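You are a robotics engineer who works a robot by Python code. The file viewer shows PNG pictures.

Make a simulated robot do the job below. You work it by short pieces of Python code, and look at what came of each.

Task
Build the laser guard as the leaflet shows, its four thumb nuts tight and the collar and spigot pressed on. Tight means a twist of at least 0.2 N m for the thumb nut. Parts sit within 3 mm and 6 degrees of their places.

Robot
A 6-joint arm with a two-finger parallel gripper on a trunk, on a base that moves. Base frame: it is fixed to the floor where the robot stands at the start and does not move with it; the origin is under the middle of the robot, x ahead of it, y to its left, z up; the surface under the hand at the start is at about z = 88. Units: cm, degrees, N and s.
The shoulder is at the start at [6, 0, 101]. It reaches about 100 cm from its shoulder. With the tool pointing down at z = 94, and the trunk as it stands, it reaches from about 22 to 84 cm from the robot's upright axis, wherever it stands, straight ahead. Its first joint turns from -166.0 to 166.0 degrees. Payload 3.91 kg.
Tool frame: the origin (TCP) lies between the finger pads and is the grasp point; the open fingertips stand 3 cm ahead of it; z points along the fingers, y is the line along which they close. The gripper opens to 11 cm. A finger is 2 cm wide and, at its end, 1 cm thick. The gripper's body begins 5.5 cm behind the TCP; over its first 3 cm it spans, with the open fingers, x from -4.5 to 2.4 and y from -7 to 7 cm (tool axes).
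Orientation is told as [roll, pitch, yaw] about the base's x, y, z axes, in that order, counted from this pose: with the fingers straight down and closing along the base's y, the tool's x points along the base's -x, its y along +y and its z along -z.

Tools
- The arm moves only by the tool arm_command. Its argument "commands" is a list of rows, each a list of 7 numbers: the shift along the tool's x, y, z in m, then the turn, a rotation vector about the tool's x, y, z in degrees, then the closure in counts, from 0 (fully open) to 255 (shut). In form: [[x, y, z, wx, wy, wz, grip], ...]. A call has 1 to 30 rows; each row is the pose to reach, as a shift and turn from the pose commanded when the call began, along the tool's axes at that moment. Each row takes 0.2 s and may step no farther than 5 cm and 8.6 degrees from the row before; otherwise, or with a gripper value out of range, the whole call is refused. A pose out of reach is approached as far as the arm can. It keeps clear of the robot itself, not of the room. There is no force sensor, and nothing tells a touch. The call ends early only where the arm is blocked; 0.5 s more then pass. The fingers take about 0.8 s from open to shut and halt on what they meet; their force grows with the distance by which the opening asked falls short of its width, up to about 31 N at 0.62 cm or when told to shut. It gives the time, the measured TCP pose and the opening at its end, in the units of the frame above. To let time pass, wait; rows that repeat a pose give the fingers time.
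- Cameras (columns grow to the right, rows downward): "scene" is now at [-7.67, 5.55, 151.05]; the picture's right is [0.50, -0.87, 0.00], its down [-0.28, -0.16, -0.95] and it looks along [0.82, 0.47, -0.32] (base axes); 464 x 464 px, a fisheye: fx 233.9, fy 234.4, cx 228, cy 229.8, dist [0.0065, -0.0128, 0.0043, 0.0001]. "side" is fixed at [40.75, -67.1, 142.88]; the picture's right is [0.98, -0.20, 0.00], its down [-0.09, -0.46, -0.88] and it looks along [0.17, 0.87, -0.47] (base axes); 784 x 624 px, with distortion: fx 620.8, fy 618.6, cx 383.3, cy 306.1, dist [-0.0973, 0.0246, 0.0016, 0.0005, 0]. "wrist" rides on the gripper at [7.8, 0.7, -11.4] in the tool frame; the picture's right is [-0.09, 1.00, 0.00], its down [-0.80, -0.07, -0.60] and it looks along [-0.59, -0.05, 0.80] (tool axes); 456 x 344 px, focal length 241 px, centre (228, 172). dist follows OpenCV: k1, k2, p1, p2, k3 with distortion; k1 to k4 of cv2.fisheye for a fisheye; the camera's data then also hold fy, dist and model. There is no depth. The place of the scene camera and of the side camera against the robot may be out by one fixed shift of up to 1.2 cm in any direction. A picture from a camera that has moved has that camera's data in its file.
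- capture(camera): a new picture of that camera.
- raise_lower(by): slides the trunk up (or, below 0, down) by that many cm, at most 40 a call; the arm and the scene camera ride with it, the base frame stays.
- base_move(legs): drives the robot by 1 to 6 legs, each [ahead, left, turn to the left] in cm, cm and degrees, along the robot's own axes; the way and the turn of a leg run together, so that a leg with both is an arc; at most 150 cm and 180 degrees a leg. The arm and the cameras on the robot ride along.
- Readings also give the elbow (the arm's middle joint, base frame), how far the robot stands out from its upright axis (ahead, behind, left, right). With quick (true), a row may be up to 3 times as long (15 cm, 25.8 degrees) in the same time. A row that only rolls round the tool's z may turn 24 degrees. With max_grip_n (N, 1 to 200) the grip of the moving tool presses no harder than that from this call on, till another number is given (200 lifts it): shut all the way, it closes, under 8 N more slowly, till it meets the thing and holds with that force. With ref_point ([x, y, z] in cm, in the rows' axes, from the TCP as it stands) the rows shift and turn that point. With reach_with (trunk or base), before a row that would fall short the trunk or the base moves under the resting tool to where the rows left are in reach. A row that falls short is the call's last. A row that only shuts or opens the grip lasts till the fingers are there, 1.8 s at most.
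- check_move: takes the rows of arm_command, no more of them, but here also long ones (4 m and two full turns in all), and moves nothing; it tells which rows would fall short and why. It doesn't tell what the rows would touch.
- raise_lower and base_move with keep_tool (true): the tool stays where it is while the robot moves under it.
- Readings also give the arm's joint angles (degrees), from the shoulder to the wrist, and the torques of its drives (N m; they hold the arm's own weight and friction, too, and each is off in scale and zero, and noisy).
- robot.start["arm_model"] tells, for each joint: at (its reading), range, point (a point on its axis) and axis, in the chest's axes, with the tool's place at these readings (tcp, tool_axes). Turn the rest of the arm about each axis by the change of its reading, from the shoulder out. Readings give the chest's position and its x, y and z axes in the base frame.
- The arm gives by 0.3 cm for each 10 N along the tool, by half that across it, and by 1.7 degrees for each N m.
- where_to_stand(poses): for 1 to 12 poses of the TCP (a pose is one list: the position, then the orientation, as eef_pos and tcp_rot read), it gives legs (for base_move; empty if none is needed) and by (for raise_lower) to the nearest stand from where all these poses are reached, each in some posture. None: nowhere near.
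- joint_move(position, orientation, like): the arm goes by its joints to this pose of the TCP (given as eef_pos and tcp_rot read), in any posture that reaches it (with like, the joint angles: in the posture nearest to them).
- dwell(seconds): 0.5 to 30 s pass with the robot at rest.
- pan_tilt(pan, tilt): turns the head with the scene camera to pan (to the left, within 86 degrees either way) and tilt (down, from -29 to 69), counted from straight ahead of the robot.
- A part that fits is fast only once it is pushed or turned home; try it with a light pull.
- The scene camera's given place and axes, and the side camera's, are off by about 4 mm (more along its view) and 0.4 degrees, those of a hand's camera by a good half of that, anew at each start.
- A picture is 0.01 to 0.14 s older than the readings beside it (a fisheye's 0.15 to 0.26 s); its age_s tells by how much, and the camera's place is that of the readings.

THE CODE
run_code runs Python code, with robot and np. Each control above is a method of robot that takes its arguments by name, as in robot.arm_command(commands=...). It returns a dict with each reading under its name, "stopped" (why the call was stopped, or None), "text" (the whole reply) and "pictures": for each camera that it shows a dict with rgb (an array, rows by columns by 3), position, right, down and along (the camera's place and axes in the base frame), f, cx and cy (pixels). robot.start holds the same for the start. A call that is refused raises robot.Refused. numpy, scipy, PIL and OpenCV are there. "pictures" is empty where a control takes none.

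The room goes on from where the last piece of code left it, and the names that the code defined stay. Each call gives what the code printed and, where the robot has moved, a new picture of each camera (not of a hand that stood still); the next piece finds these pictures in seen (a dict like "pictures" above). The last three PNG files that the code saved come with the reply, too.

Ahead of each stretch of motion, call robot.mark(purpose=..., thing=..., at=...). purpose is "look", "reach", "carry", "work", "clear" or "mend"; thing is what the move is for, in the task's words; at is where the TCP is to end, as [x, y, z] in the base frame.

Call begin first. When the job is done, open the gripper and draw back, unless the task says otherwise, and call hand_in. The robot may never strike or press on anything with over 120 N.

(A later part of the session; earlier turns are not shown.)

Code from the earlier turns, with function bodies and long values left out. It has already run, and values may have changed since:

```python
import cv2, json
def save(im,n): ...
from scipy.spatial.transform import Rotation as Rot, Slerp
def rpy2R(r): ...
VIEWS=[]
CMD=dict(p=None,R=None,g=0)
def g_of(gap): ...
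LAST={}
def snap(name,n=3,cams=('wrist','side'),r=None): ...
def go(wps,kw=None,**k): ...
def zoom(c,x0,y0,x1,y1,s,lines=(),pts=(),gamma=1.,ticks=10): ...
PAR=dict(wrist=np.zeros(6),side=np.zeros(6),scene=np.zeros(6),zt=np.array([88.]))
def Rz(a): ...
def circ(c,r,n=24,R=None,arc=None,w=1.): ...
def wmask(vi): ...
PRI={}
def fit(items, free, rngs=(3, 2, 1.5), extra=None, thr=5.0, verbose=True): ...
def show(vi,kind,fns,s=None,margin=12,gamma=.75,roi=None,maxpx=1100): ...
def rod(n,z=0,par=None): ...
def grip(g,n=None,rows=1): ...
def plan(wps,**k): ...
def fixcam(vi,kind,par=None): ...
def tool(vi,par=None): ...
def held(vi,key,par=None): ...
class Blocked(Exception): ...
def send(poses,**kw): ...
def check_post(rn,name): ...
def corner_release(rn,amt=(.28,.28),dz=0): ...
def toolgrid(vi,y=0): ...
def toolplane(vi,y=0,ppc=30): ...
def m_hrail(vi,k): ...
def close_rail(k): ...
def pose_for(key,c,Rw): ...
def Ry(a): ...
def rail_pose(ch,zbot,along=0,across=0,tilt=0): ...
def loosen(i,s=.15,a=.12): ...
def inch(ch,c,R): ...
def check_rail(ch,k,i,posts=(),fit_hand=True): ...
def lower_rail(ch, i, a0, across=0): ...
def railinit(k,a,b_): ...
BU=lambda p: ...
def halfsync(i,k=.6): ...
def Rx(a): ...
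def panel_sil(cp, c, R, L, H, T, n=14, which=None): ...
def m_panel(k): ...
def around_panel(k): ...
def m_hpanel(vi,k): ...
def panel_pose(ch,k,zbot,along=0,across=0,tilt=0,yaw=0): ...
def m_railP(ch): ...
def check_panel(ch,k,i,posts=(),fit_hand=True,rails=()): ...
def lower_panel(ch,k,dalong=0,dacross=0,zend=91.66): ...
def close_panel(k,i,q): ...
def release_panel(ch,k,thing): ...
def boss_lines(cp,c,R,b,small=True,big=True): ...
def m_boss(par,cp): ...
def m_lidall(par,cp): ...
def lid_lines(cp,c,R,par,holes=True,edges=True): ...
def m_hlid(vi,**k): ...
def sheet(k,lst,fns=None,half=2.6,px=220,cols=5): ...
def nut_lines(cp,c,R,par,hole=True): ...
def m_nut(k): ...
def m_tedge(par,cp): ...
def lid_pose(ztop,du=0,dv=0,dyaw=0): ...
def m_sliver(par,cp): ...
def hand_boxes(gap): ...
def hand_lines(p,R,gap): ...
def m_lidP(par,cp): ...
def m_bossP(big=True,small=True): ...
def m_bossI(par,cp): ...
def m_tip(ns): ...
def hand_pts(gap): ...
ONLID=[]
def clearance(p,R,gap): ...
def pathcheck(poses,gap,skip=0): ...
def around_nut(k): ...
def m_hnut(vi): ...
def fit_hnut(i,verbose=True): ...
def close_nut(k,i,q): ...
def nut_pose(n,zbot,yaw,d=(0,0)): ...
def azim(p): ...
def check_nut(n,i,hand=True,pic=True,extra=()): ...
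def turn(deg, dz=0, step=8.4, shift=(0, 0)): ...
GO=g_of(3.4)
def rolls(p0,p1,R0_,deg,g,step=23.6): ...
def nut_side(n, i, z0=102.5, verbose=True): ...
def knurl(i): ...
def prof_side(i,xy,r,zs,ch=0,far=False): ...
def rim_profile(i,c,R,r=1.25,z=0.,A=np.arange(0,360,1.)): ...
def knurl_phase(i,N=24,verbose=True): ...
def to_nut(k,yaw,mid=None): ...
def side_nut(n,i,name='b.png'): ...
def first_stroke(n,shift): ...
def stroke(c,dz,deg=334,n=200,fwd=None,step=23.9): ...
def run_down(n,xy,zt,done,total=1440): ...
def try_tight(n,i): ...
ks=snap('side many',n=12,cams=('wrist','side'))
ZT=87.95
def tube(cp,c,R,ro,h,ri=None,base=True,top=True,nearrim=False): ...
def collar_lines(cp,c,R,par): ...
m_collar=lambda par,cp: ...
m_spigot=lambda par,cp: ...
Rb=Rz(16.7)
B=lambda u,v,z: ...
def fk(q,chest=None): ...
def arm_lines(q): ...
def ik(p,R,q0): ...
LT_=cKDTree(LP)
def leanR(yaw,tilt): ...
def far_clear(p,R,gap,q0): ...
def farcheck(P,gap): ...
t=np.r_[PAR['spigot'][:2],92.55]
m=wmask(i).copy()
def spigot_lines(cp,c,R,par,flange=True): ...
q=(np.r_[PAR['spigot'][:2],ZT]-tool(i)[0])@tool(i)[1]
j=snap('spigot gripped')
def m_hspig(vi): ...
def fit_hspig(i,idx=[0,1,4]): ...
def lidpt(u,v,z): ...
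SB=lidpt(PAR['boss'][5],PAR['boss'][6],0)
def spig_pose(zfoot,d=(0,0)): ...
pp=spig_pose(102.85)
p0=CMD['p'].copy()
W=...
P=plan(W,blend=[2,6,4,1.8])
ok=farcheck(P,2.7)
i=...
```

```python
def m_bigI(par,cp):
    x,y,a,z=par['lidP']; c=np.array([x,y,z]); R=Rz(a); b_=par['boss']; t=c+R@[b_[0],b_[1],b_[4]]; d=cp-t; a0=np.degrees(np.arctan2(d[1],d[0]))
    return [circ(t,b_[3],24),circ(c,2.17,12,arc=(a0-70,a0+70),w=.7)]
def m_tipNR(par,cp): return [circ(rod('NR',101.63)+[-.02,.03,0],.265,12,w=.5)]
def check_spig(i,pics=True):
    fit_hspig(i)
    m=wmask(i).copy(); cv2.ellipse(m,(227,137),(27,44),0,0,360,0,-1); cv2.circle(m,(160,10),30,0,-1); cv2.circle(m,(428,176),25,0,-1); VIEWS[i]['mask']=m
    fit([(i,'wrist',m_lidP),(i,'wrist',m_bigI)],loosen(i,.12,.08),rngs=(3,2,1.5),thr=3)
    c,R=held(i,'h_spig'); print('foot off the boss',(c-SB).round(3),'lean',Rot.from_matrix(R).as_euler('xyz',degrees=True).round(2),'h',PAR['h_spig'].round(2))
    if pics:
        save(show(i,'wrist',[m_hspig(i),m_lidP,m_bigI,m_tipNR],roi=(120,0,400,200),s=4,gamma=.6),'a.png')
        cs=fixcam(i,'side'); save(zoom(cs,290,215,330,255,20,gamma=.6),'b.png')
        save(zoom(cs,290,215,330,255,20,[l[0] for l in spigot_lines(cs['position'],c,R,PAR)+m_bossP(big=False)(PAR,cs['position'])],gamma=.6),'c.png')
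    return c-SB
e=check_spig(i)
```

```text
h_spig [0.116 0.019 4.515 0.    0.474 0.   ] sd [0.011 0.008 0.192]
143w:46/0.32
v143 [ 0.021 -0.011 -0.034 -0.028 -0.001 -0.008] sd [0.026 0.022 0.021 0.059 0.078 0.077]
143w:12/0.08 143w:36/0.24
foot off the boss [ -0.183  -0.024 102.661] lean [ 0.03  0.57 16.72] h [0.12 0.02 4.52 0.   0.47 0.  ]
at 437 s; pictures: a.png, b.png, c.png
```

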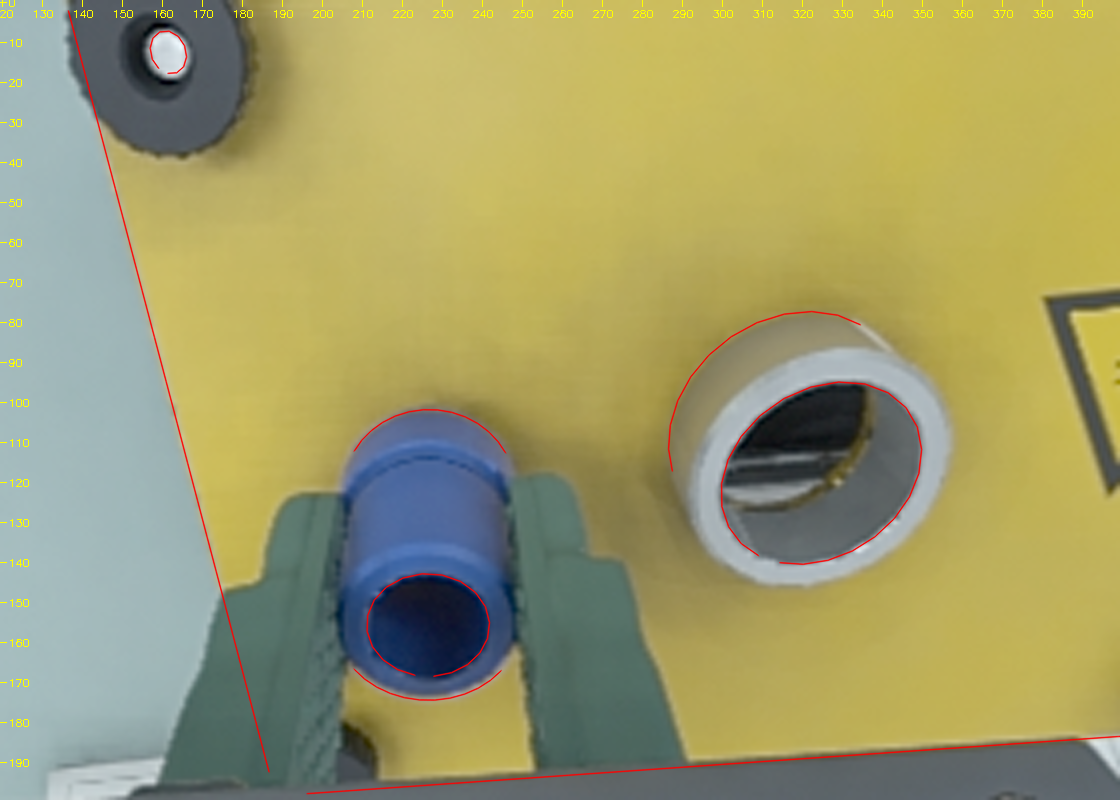

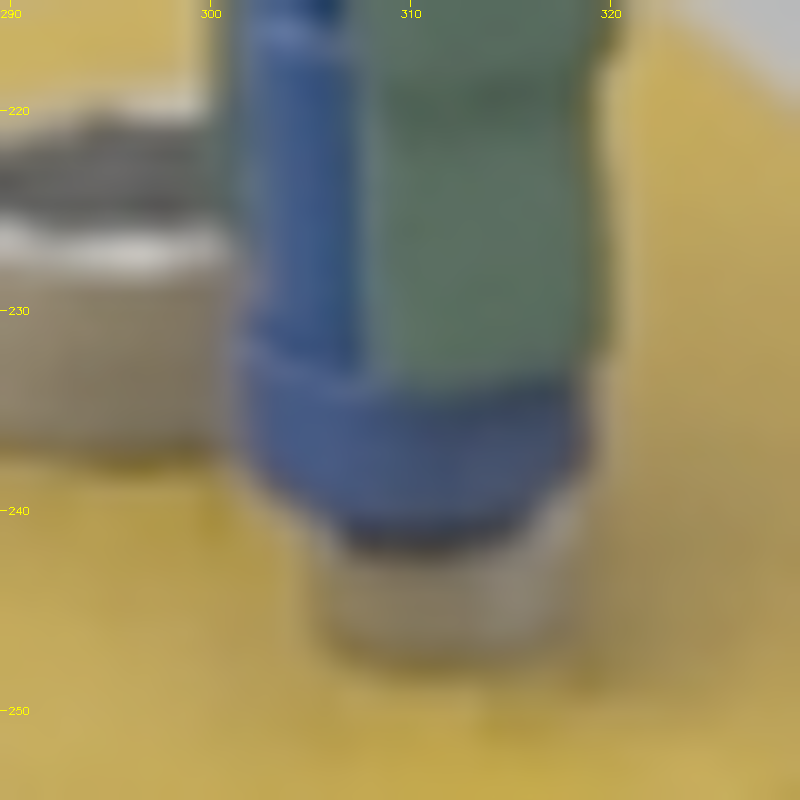

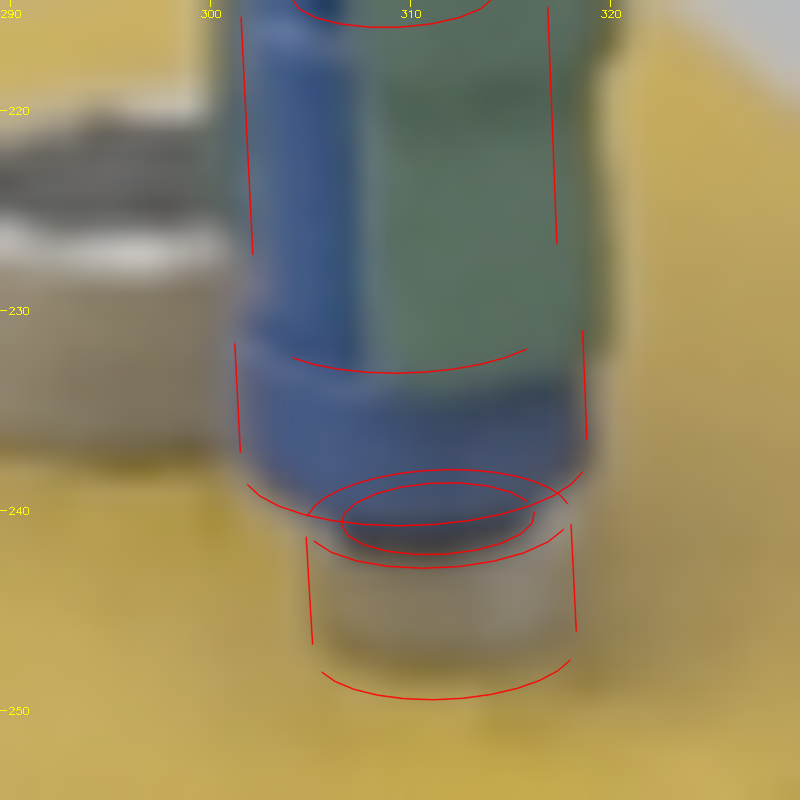

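```python
p0=CMD['p'].copy(); d=np.array([.12,.02,0])
go([(p0+d+[0,0,-.35],None,None,1.5),(p0+d+[0,0,-1.15],None,None,1.)],blend=.1)
i=snap('spigot entered'); e=check_spig(i)
```

```text
t 438.9 eef [48.04, 35.13, 106.66] [0.0, 0.2, 16.6] gap 2.6 q [-55.7, 19.1, 0.0, 89.3, 0.2, 71.7, 39.1] tq [1.54, -7.4, -0.57, -4.2, -0.52, 0.22, -0.2]
view 144 spigot entered tool [ 48.05  35.1  106.57] [ 0.01  0.19 16.61] | cmd [ 48.15  35.14 106.22] [ 0.   0.  16.7] | err [-0.1  -0.03  0.35] gap 2.6
h_spig [0.098 0.018 4.515 0.    0.271 0.   ] sd [0.011 0.008 0.187]
144w:46/0.29
v144 [-0.02   0.032 -0.026  0.005  0.008  0.008] sd [0.026 0.023 0.02  0.066 0.078 0.076]
144w:9/0.05 144w:36/0.20
foot off the boss [ -0.029   0.016 102.025] lean [ 0.02  0.47 16.61] h [0.1  0.02 4.52 0.   0.27 0.  ]
at 439 s; pictures: scene, wrist, side, a.png, b.png, c.png
```

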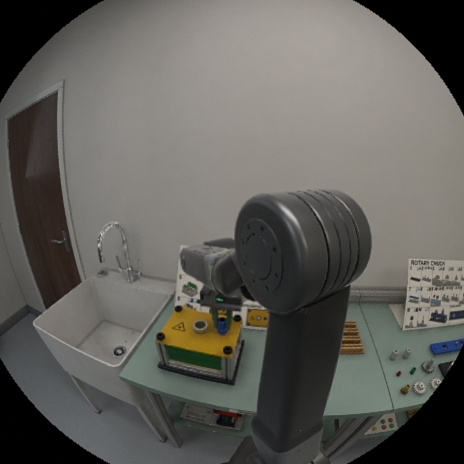

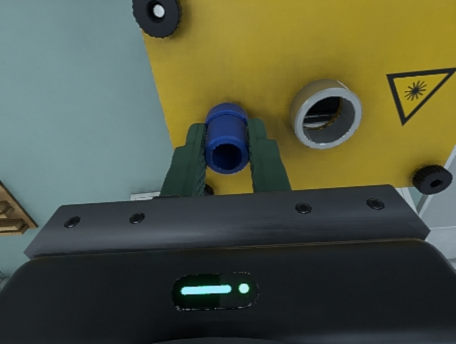

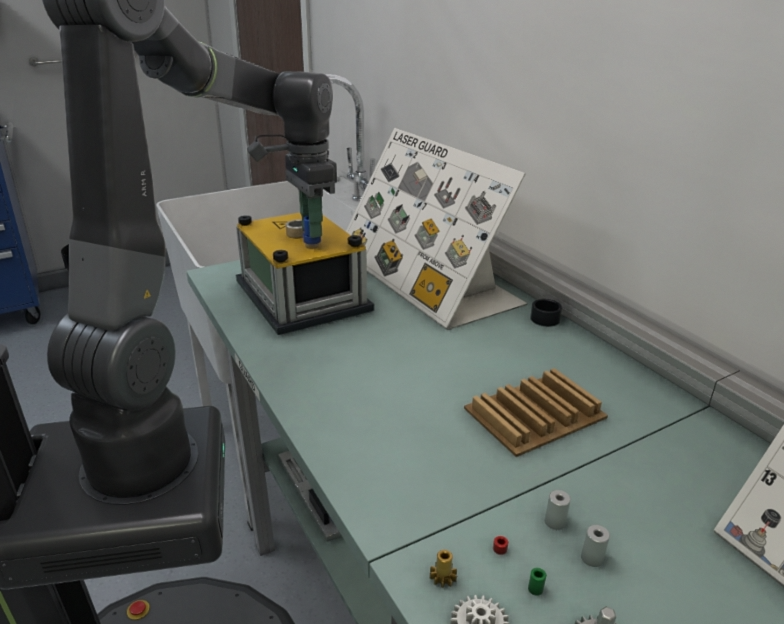

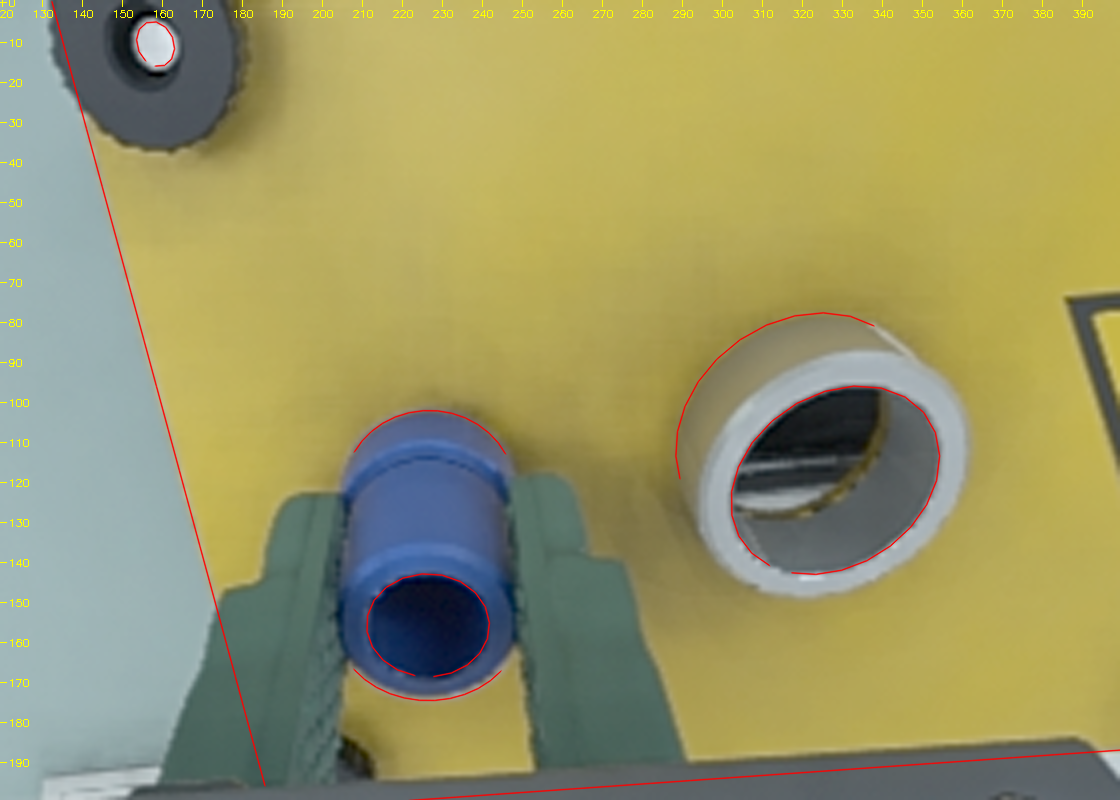

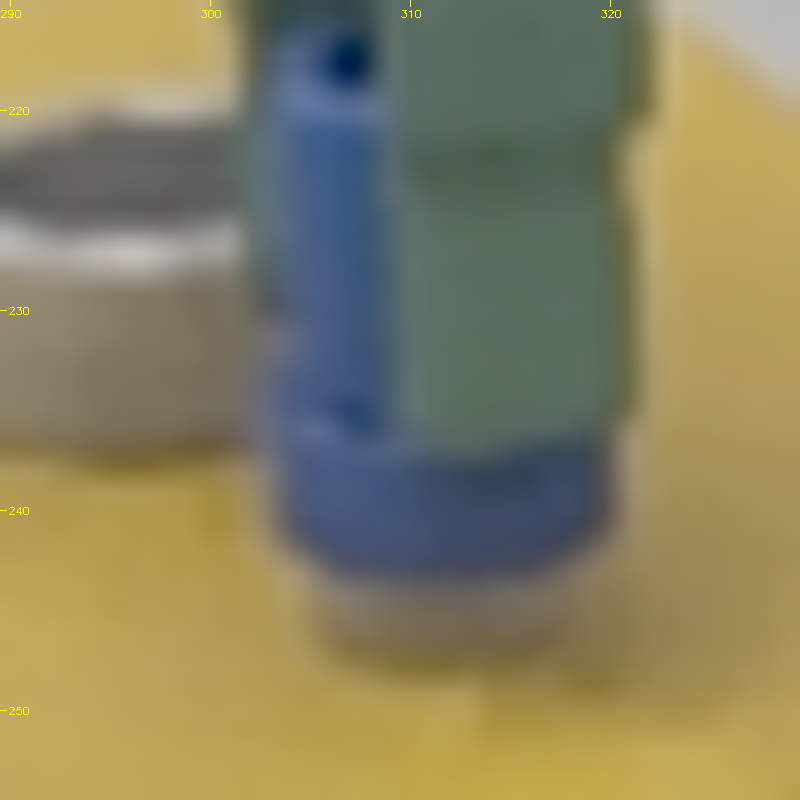

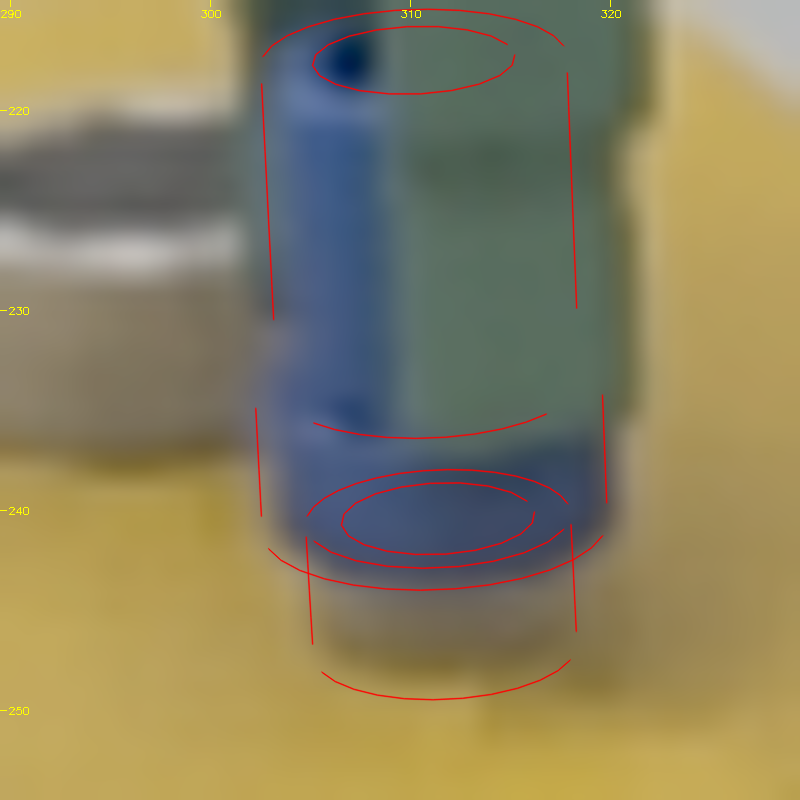

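```python
robot.mark(purpose='work',thing='spigot',at=list(spig_pose(100.95).round(1)))
try: go([(CMD['p']+[-.05,0,-.9],None,None,1.2)],blend=.1)
except Blocked as ex: print(LAST['r']['text'][:600])
i=snap('spigot press1'); e=check_spig(i)
```

```text
t 439.9 eef [47.98, 35.12, 105.72] [0.0, 0.1, 16.6] gap 2.6 q [-55.8, 19.7, 0.0, 90.4, 0.1, 70.0, 39.2] tq [1.42, -6.92, -0.66, -5.92, -0.89, -0.64, -0.27]
view 145 spigot press1 tool [ 47.98  35.08 105.63] [-0.01  0.06 16.58] | cmd [ 48.1   35.14 105.32] [ 0.   0.  16.7] | err [-0.11 -0.05  0.31] gap 2.6
h_spig [0.079 0.011 4.515 0.    0.009 0.   ] sd [0.011 0.008 0.184]
145w:46/0.23
v145 [-0.026  0.016 -0.058 -0.008  0.007 -0.006] sd [0.025 0.026 0.019 0.075 0.078 0.076]
145w:9/0.09 145w:35/0.19
foot off the boss [ -0.068  -0.025 101.052] lean [-0.02  0.08 16.58] h [0.08 0.01 4.52 0.   0.01 0.  ]
at 440 s; pictures: scene, wrist, side, a.png, b.png, c.png
```

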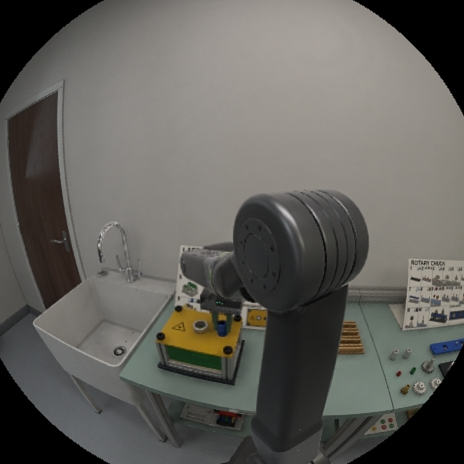

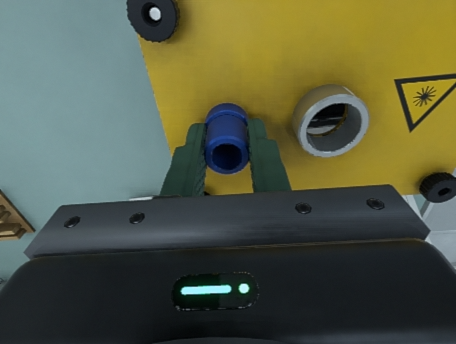

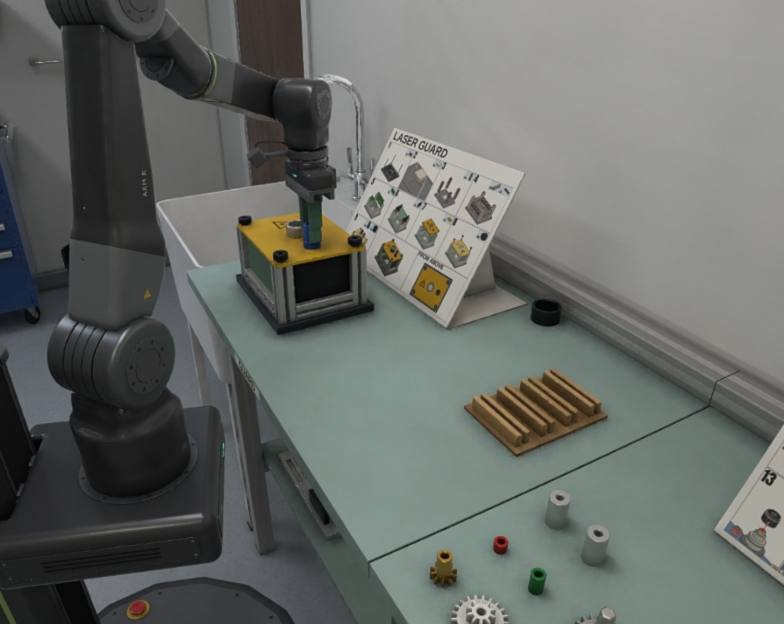

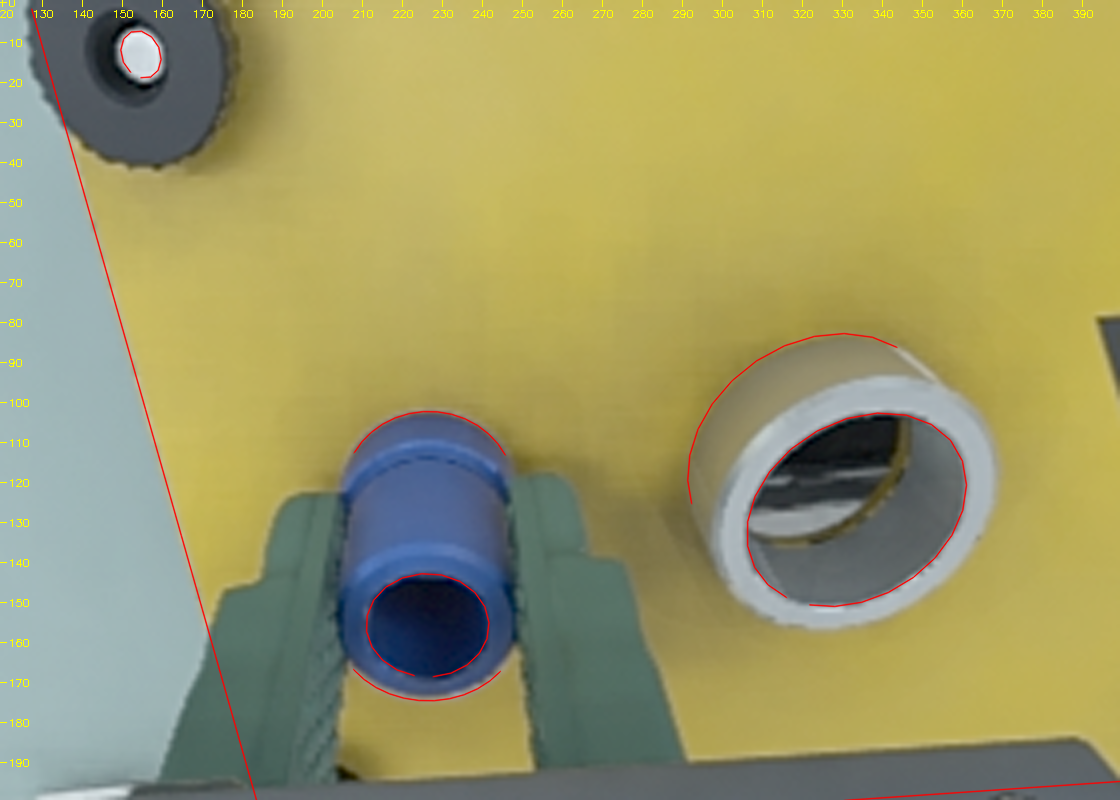

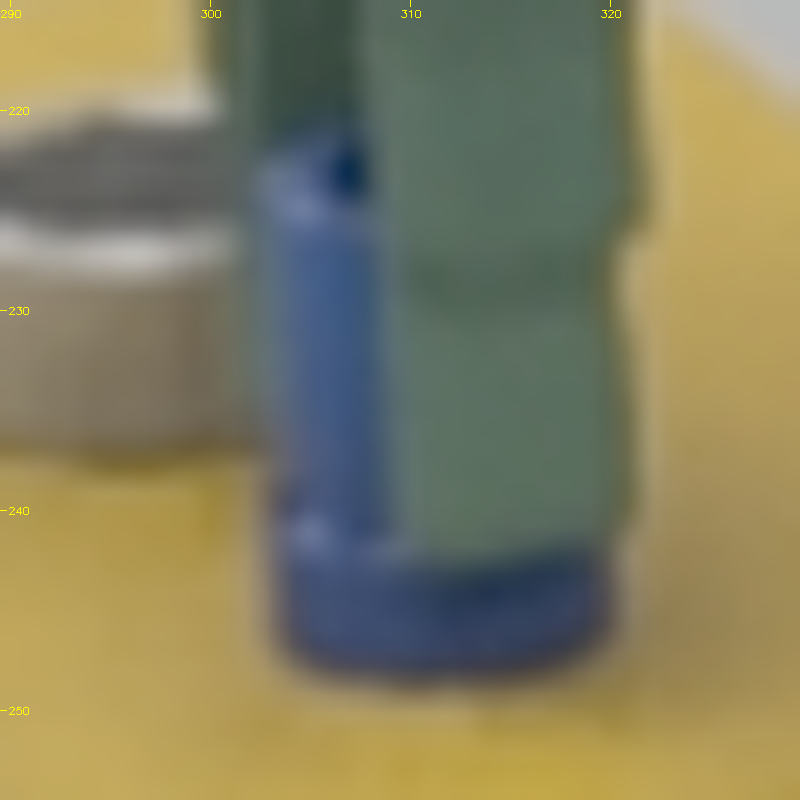

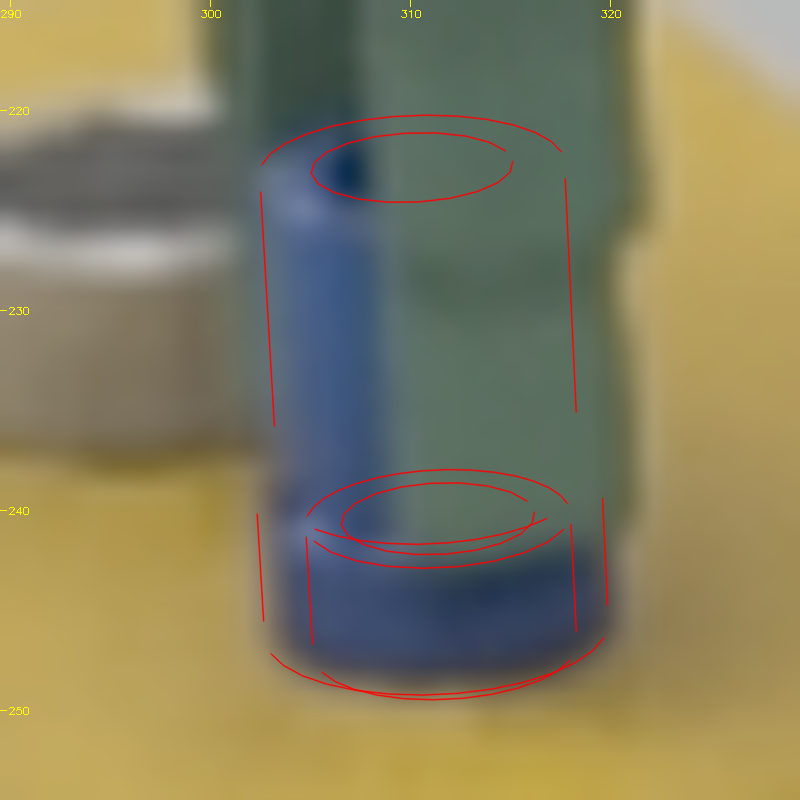

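```python
try: go([(CMD['p']+[-.06,-.02,-.55],None,None,1.)],blend=.1)
except Blocked as ex: print(LAST['r']['text'][:600])
i=snap('spigot press2'); e=check_spig(i)
```

```text
t 440.7 eef [47.98, 35.12, 105.71] [0.0, 0.1, 16.6] gap 2.6 q [-55.7, 19.8, 0.0, 90.3, 0.2, 70.0, 39.2] tq [1.41, -2.59, -0.7, -2.38, 0.02, -0.28, -0.35]
view 146 spigot press2 tool [ 47.99  35.08 105.62] [-0.    0.08 16.57] | cmd [ 48.04  35.12 104.77] [ 0.   0.  16.7] | err [-0.05 -0.03  0.86] gap 2.6
h_spig [ 0.078  0.015  4.515  0.    -0.071  0.   ] sd [0.011 0.008 0.181]
146w:46/0.20
v146 [-0.03   0.019 -0.06  -0.01   0.009 -0.001] sd [0.025 0.026 0.019 0.075 0.078 0.076]
146w:9/0.11 146w:35/0.22
foot off the boss [ -0.069  -0.017 101.047] lean [-0.01  0.02 16.57] h [ 0.08  0.02  4.52  0.   -0.07  0.  ]
at 441 s; pictures: scene, wrist, side, a.png, b.png, c.png
```

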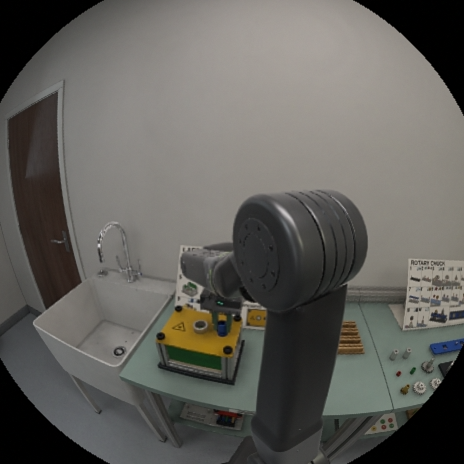

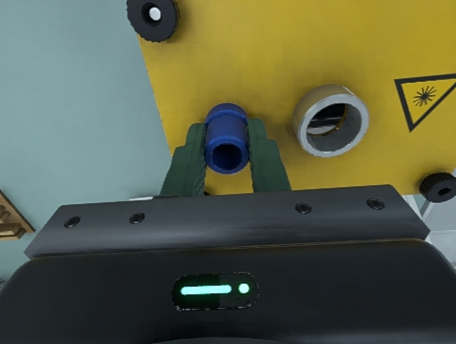

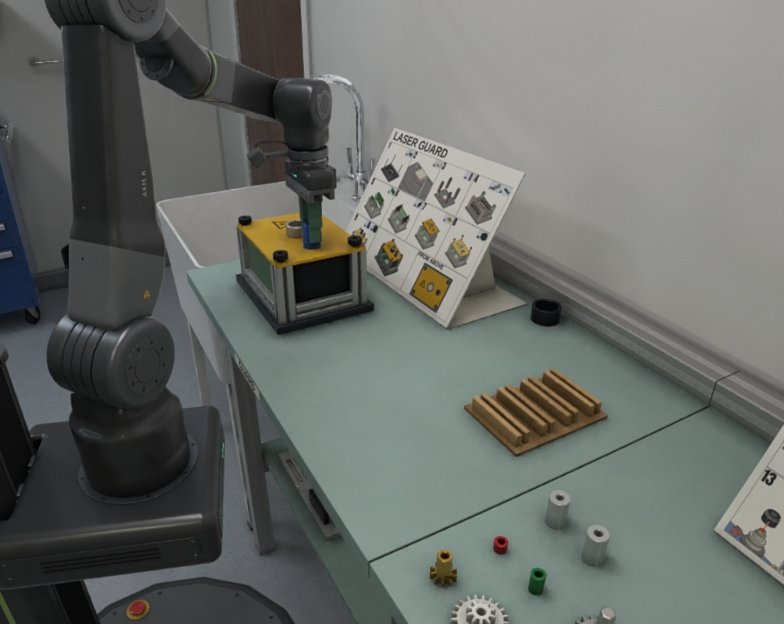

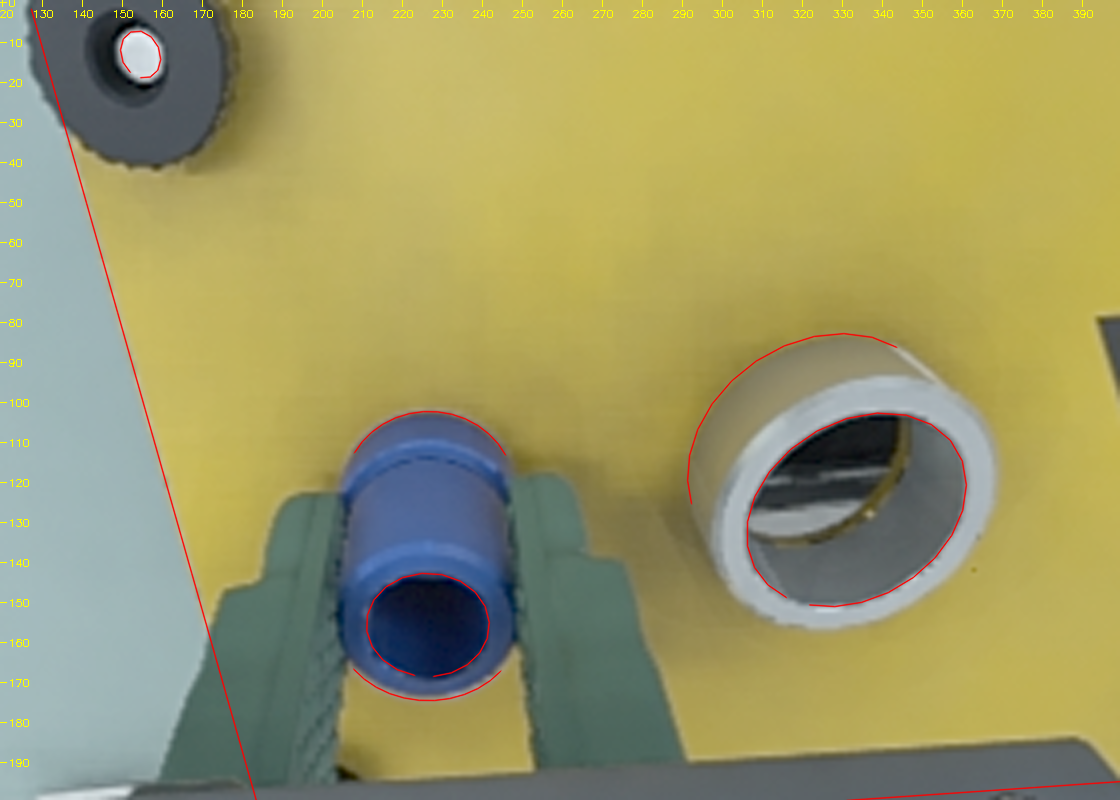

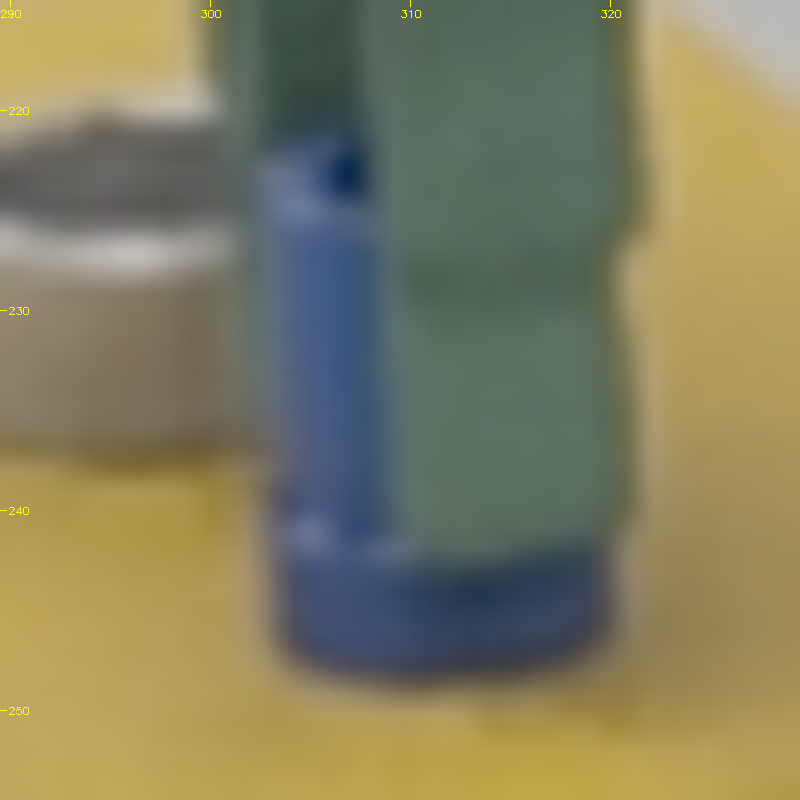

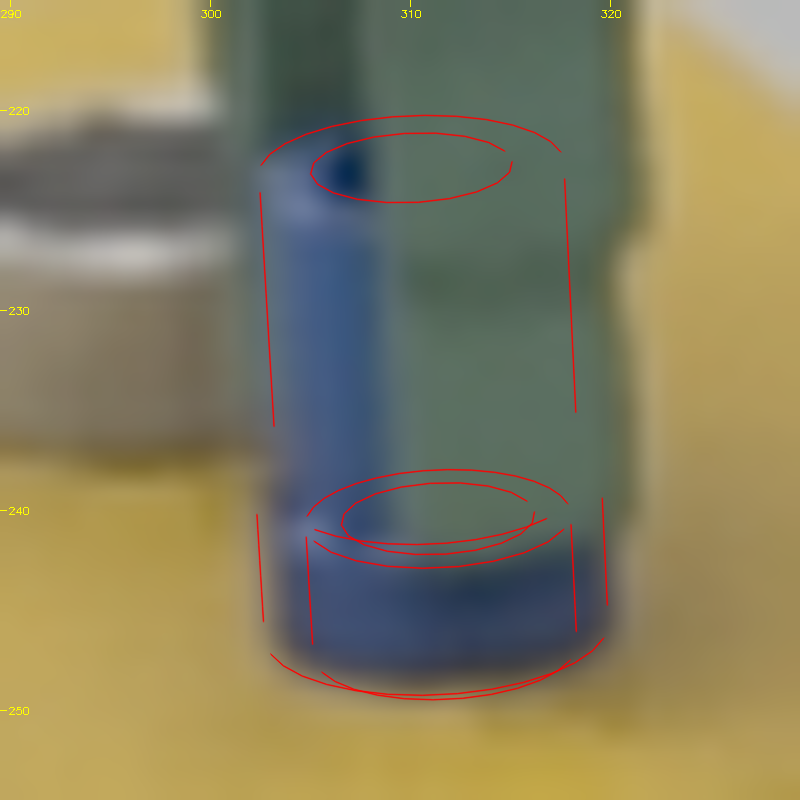

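```python
go([(np.r_[CMD['p'][:2]+[-.04,0],105.86],None,None,2.5)],blend=.1)
i=snap('spigot pull'); e=check_spig(i,pics=False)
```

```text
t 441.8 eef [47.88, 35.08, 105.89] [0.0, 0.1, 16.6] gap 2.6 q [-55.9, 19.4, 0.0, 90.1, 0.1, 70.7, 39.3] tq [1.33, -11.69, -0.68, -8.31, -1.07, 0.42, -0.27]
view 147 spigot pull tool [ 47.94  35.05 106.  ] [-0.11  0.22 16.58] | cmd [ 48.    35.12 105.86] [ 0.   0.  16.7] | err [-0.06 -0.06  0.14] gap 2.6
h_spig [ 0.08   0.017  4.515  0.    -0.076  0.   ] sd [0.011 0.008 0.183]
147w:46/0.20
v147 [ 0.035  0.101 -0.104  0.001  0.004 -0.001] sd [0.026 0.026 0.021 0.075 0.078 0.077]
147w:8/0.06 147w:36/0.27
foot off the boss [ -0.065   0.029 101.386] lean [-0.11  0.15 16.58] h [ 0.08  0.02  4.52  0.   -0.08  0.  ]
at 442 s; pictures: scene, wrist, side
```

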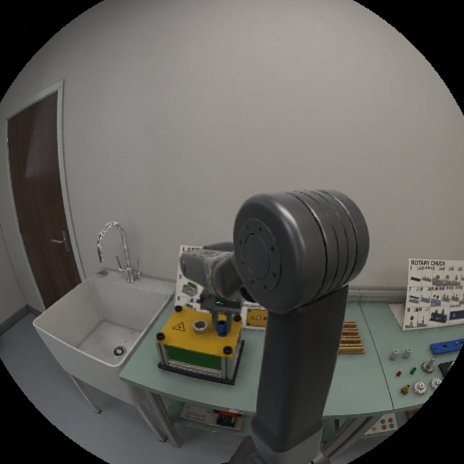

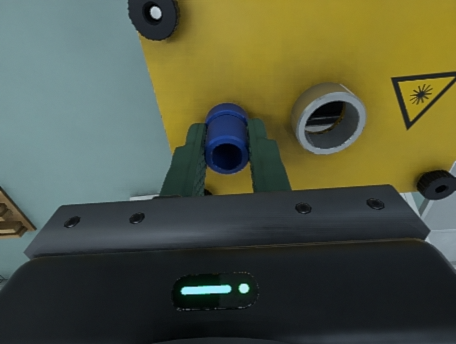

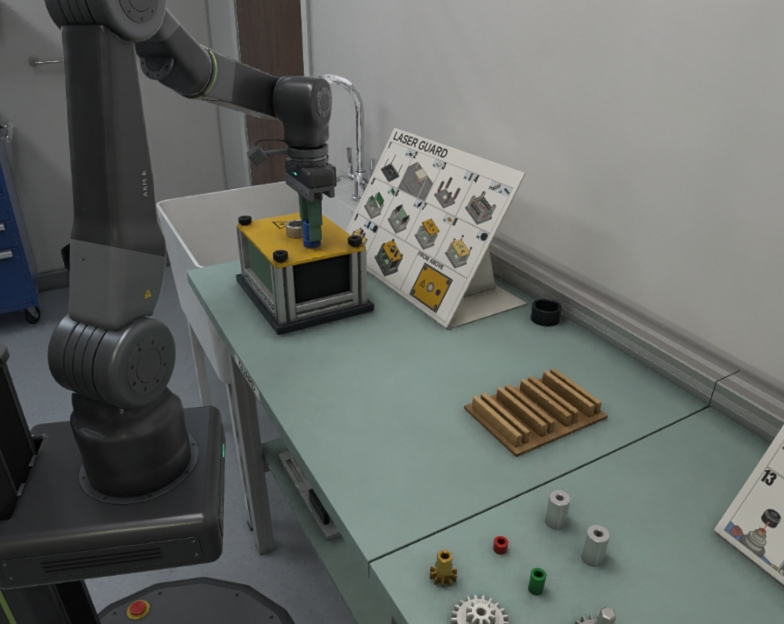

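```python
try: go([(np.r_[CMD['p'][:2],104.32],None,None,1.5)],blend=.1)
except Blocked as ex: print(LAST['r']['text'][:700])
i=snap('spigot press3'); e=check_spig(i)
fit([(i,'wrist',m_hspig(i))],dict(h_spig=[2]),verbose=True) if False else None
```

```text
t 443.1 eef [48.01, 35.07, 105.71] [0.1, 0.0, 16.6] gap 2.6 q [-55.7, 19.8, 0.0, 90.3, 0.2, 69.8, 39.1] tq [3.0, 1.13, -0.66, 2.97, 0.5, 0.04, -0.36]
view 148 spigot press3 tool [ 47.95  35.06 105.65] [ 0.14 -0.06 16.67] | cmd [ 48.    35.12 104.32] [ 0.   0.  16.7] | err [-0.04 -0.06  1.33] gap 2.6
h_spig [ 0.079  0.014  4.515  0.    -0.104  0.   ] sd [0.011 0.008 0.183]
148w:46/0.21
v148 [ 0.022  0.074 -0.118 -0.012  0.007 -0.002] sd [0.025 0.026 0.019 0.076 0.078 0.077]
148w:9/0.07 148w:36/0.28
foot off the boss [ -0.042   0.027 101.016] lean [ 0.13 -0.15 16.67] h [ 0.08  0.01  4.52  0.   -0.1   0.  ]
at 443 s; pictures: scene, wrist, side, a.png, b.png, c.png
```

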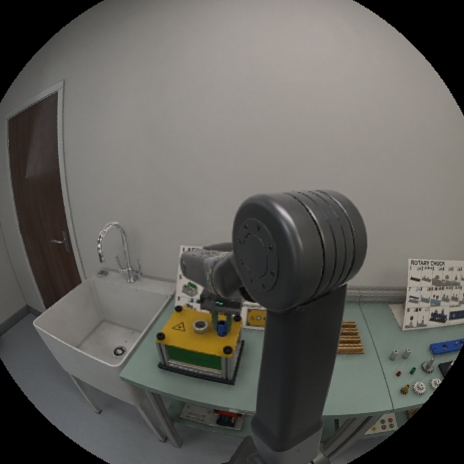

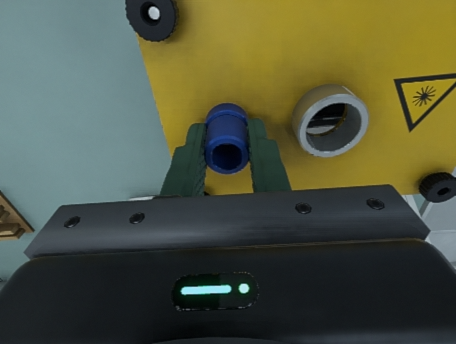

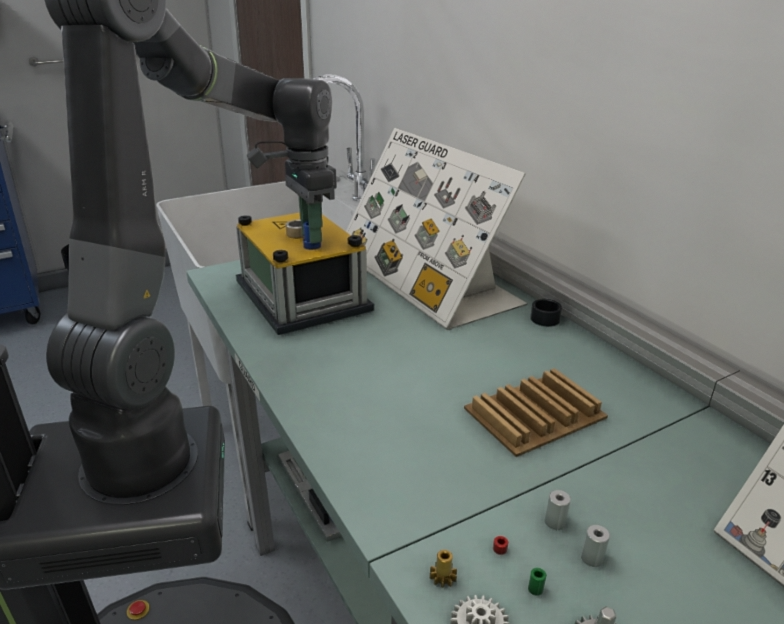

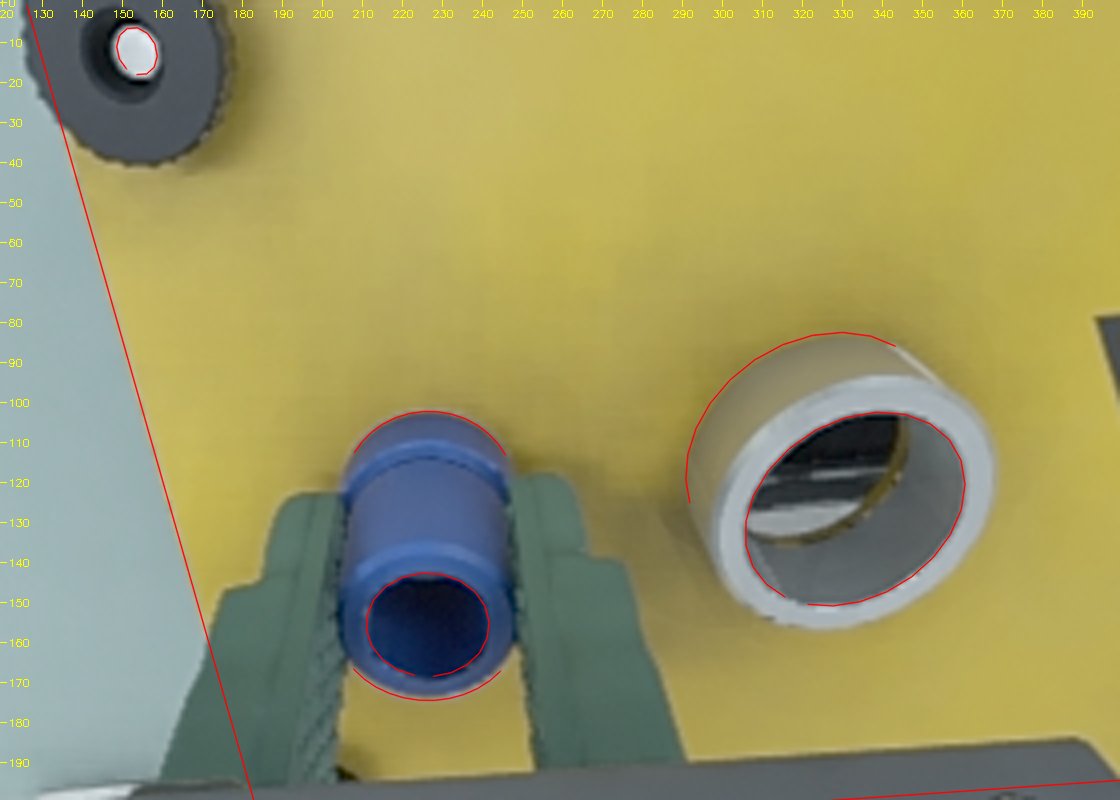

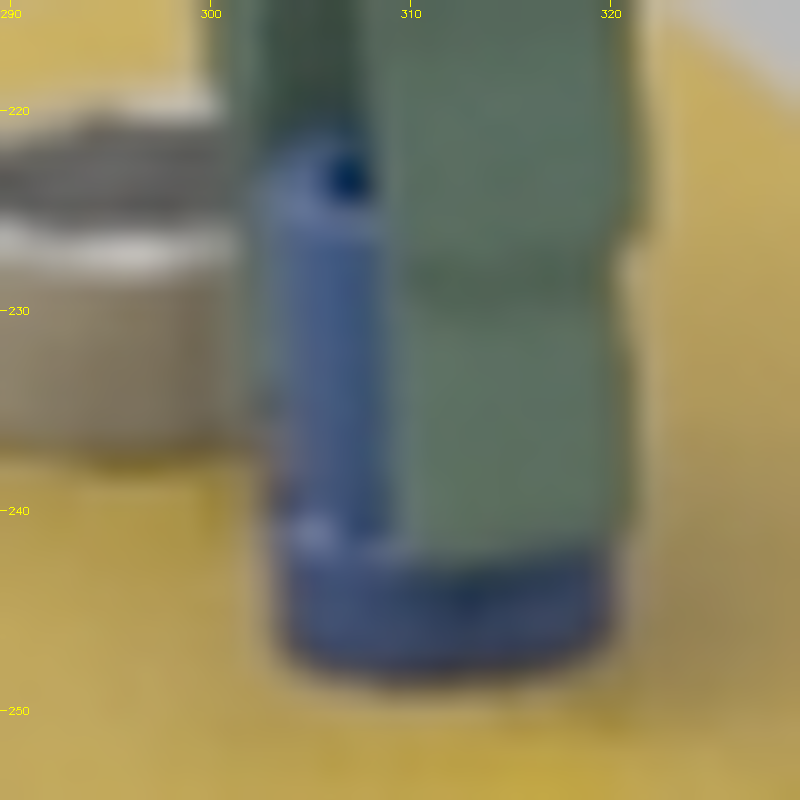

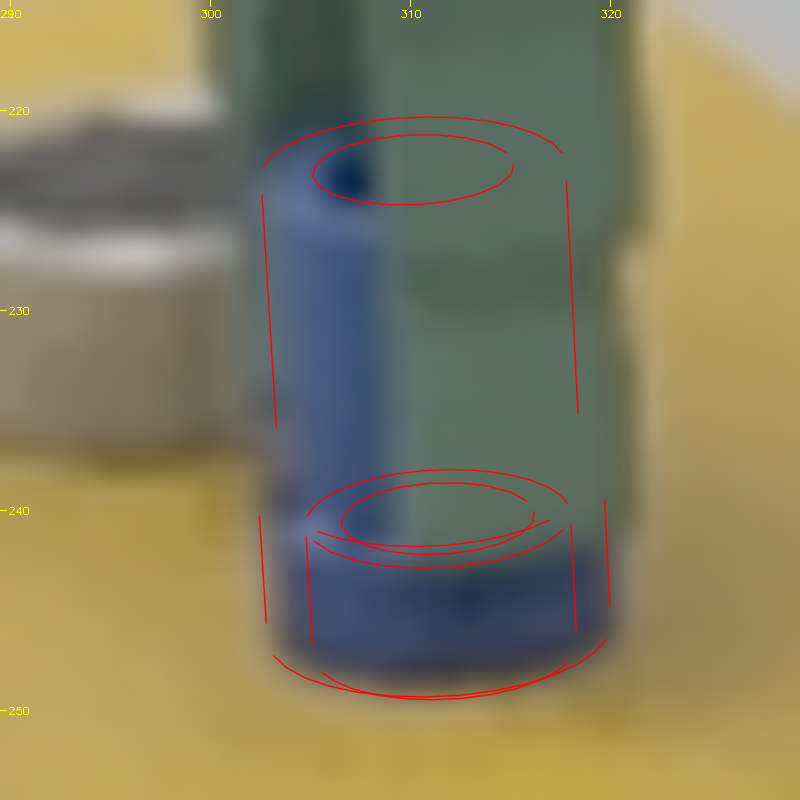

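```python
go([(np.r_[CMD['p'][:2],105.86],None,None,2.5)],blend=.1)
i=snap('spigot pull2'); e=check_spig(i,pics=False)
```

```text
t 444.4 eef [47.83, 34.99, 105.95] [0.1, 0.0, 16.6] gap 2.6 q [-55.8, 19.2, 0.0, 90.4, 0.1, 70.3, 39.3] tq [2.7, -10.69, -0.9, -7.33, -0.97, 0.66, -0.33]
view 149 spigot pull2 tool [ 47.88  35.04 105.85] [ 0.04  0.05 16.69] | cmd [ 48.    35.12 105.86] [ 0.   0.  16.7] | err [-0.12 -0.08 -0.01] gap 2.6
h_spig [ 0.082  0.016  4.515  0.    -0.074  0.   ] sd [0.011 0.008 0.185]
149w:46/0.28
v149 [ 0.054  0.028 -0.058 -0.001 -0.004 -0.016] sd [0.025 0.026 0.02  0.075 0.078 0.077]
149w:10/0.14 149w:36/0.30
foot off the boss [ -0.094  -0.049 101.274] lean [ 0.04 -0.02 16.67] h [ 0.08  0.02  4.52  0.   -0.07  0.  ]
at 444 s; pictures: scene, wrist, side
```

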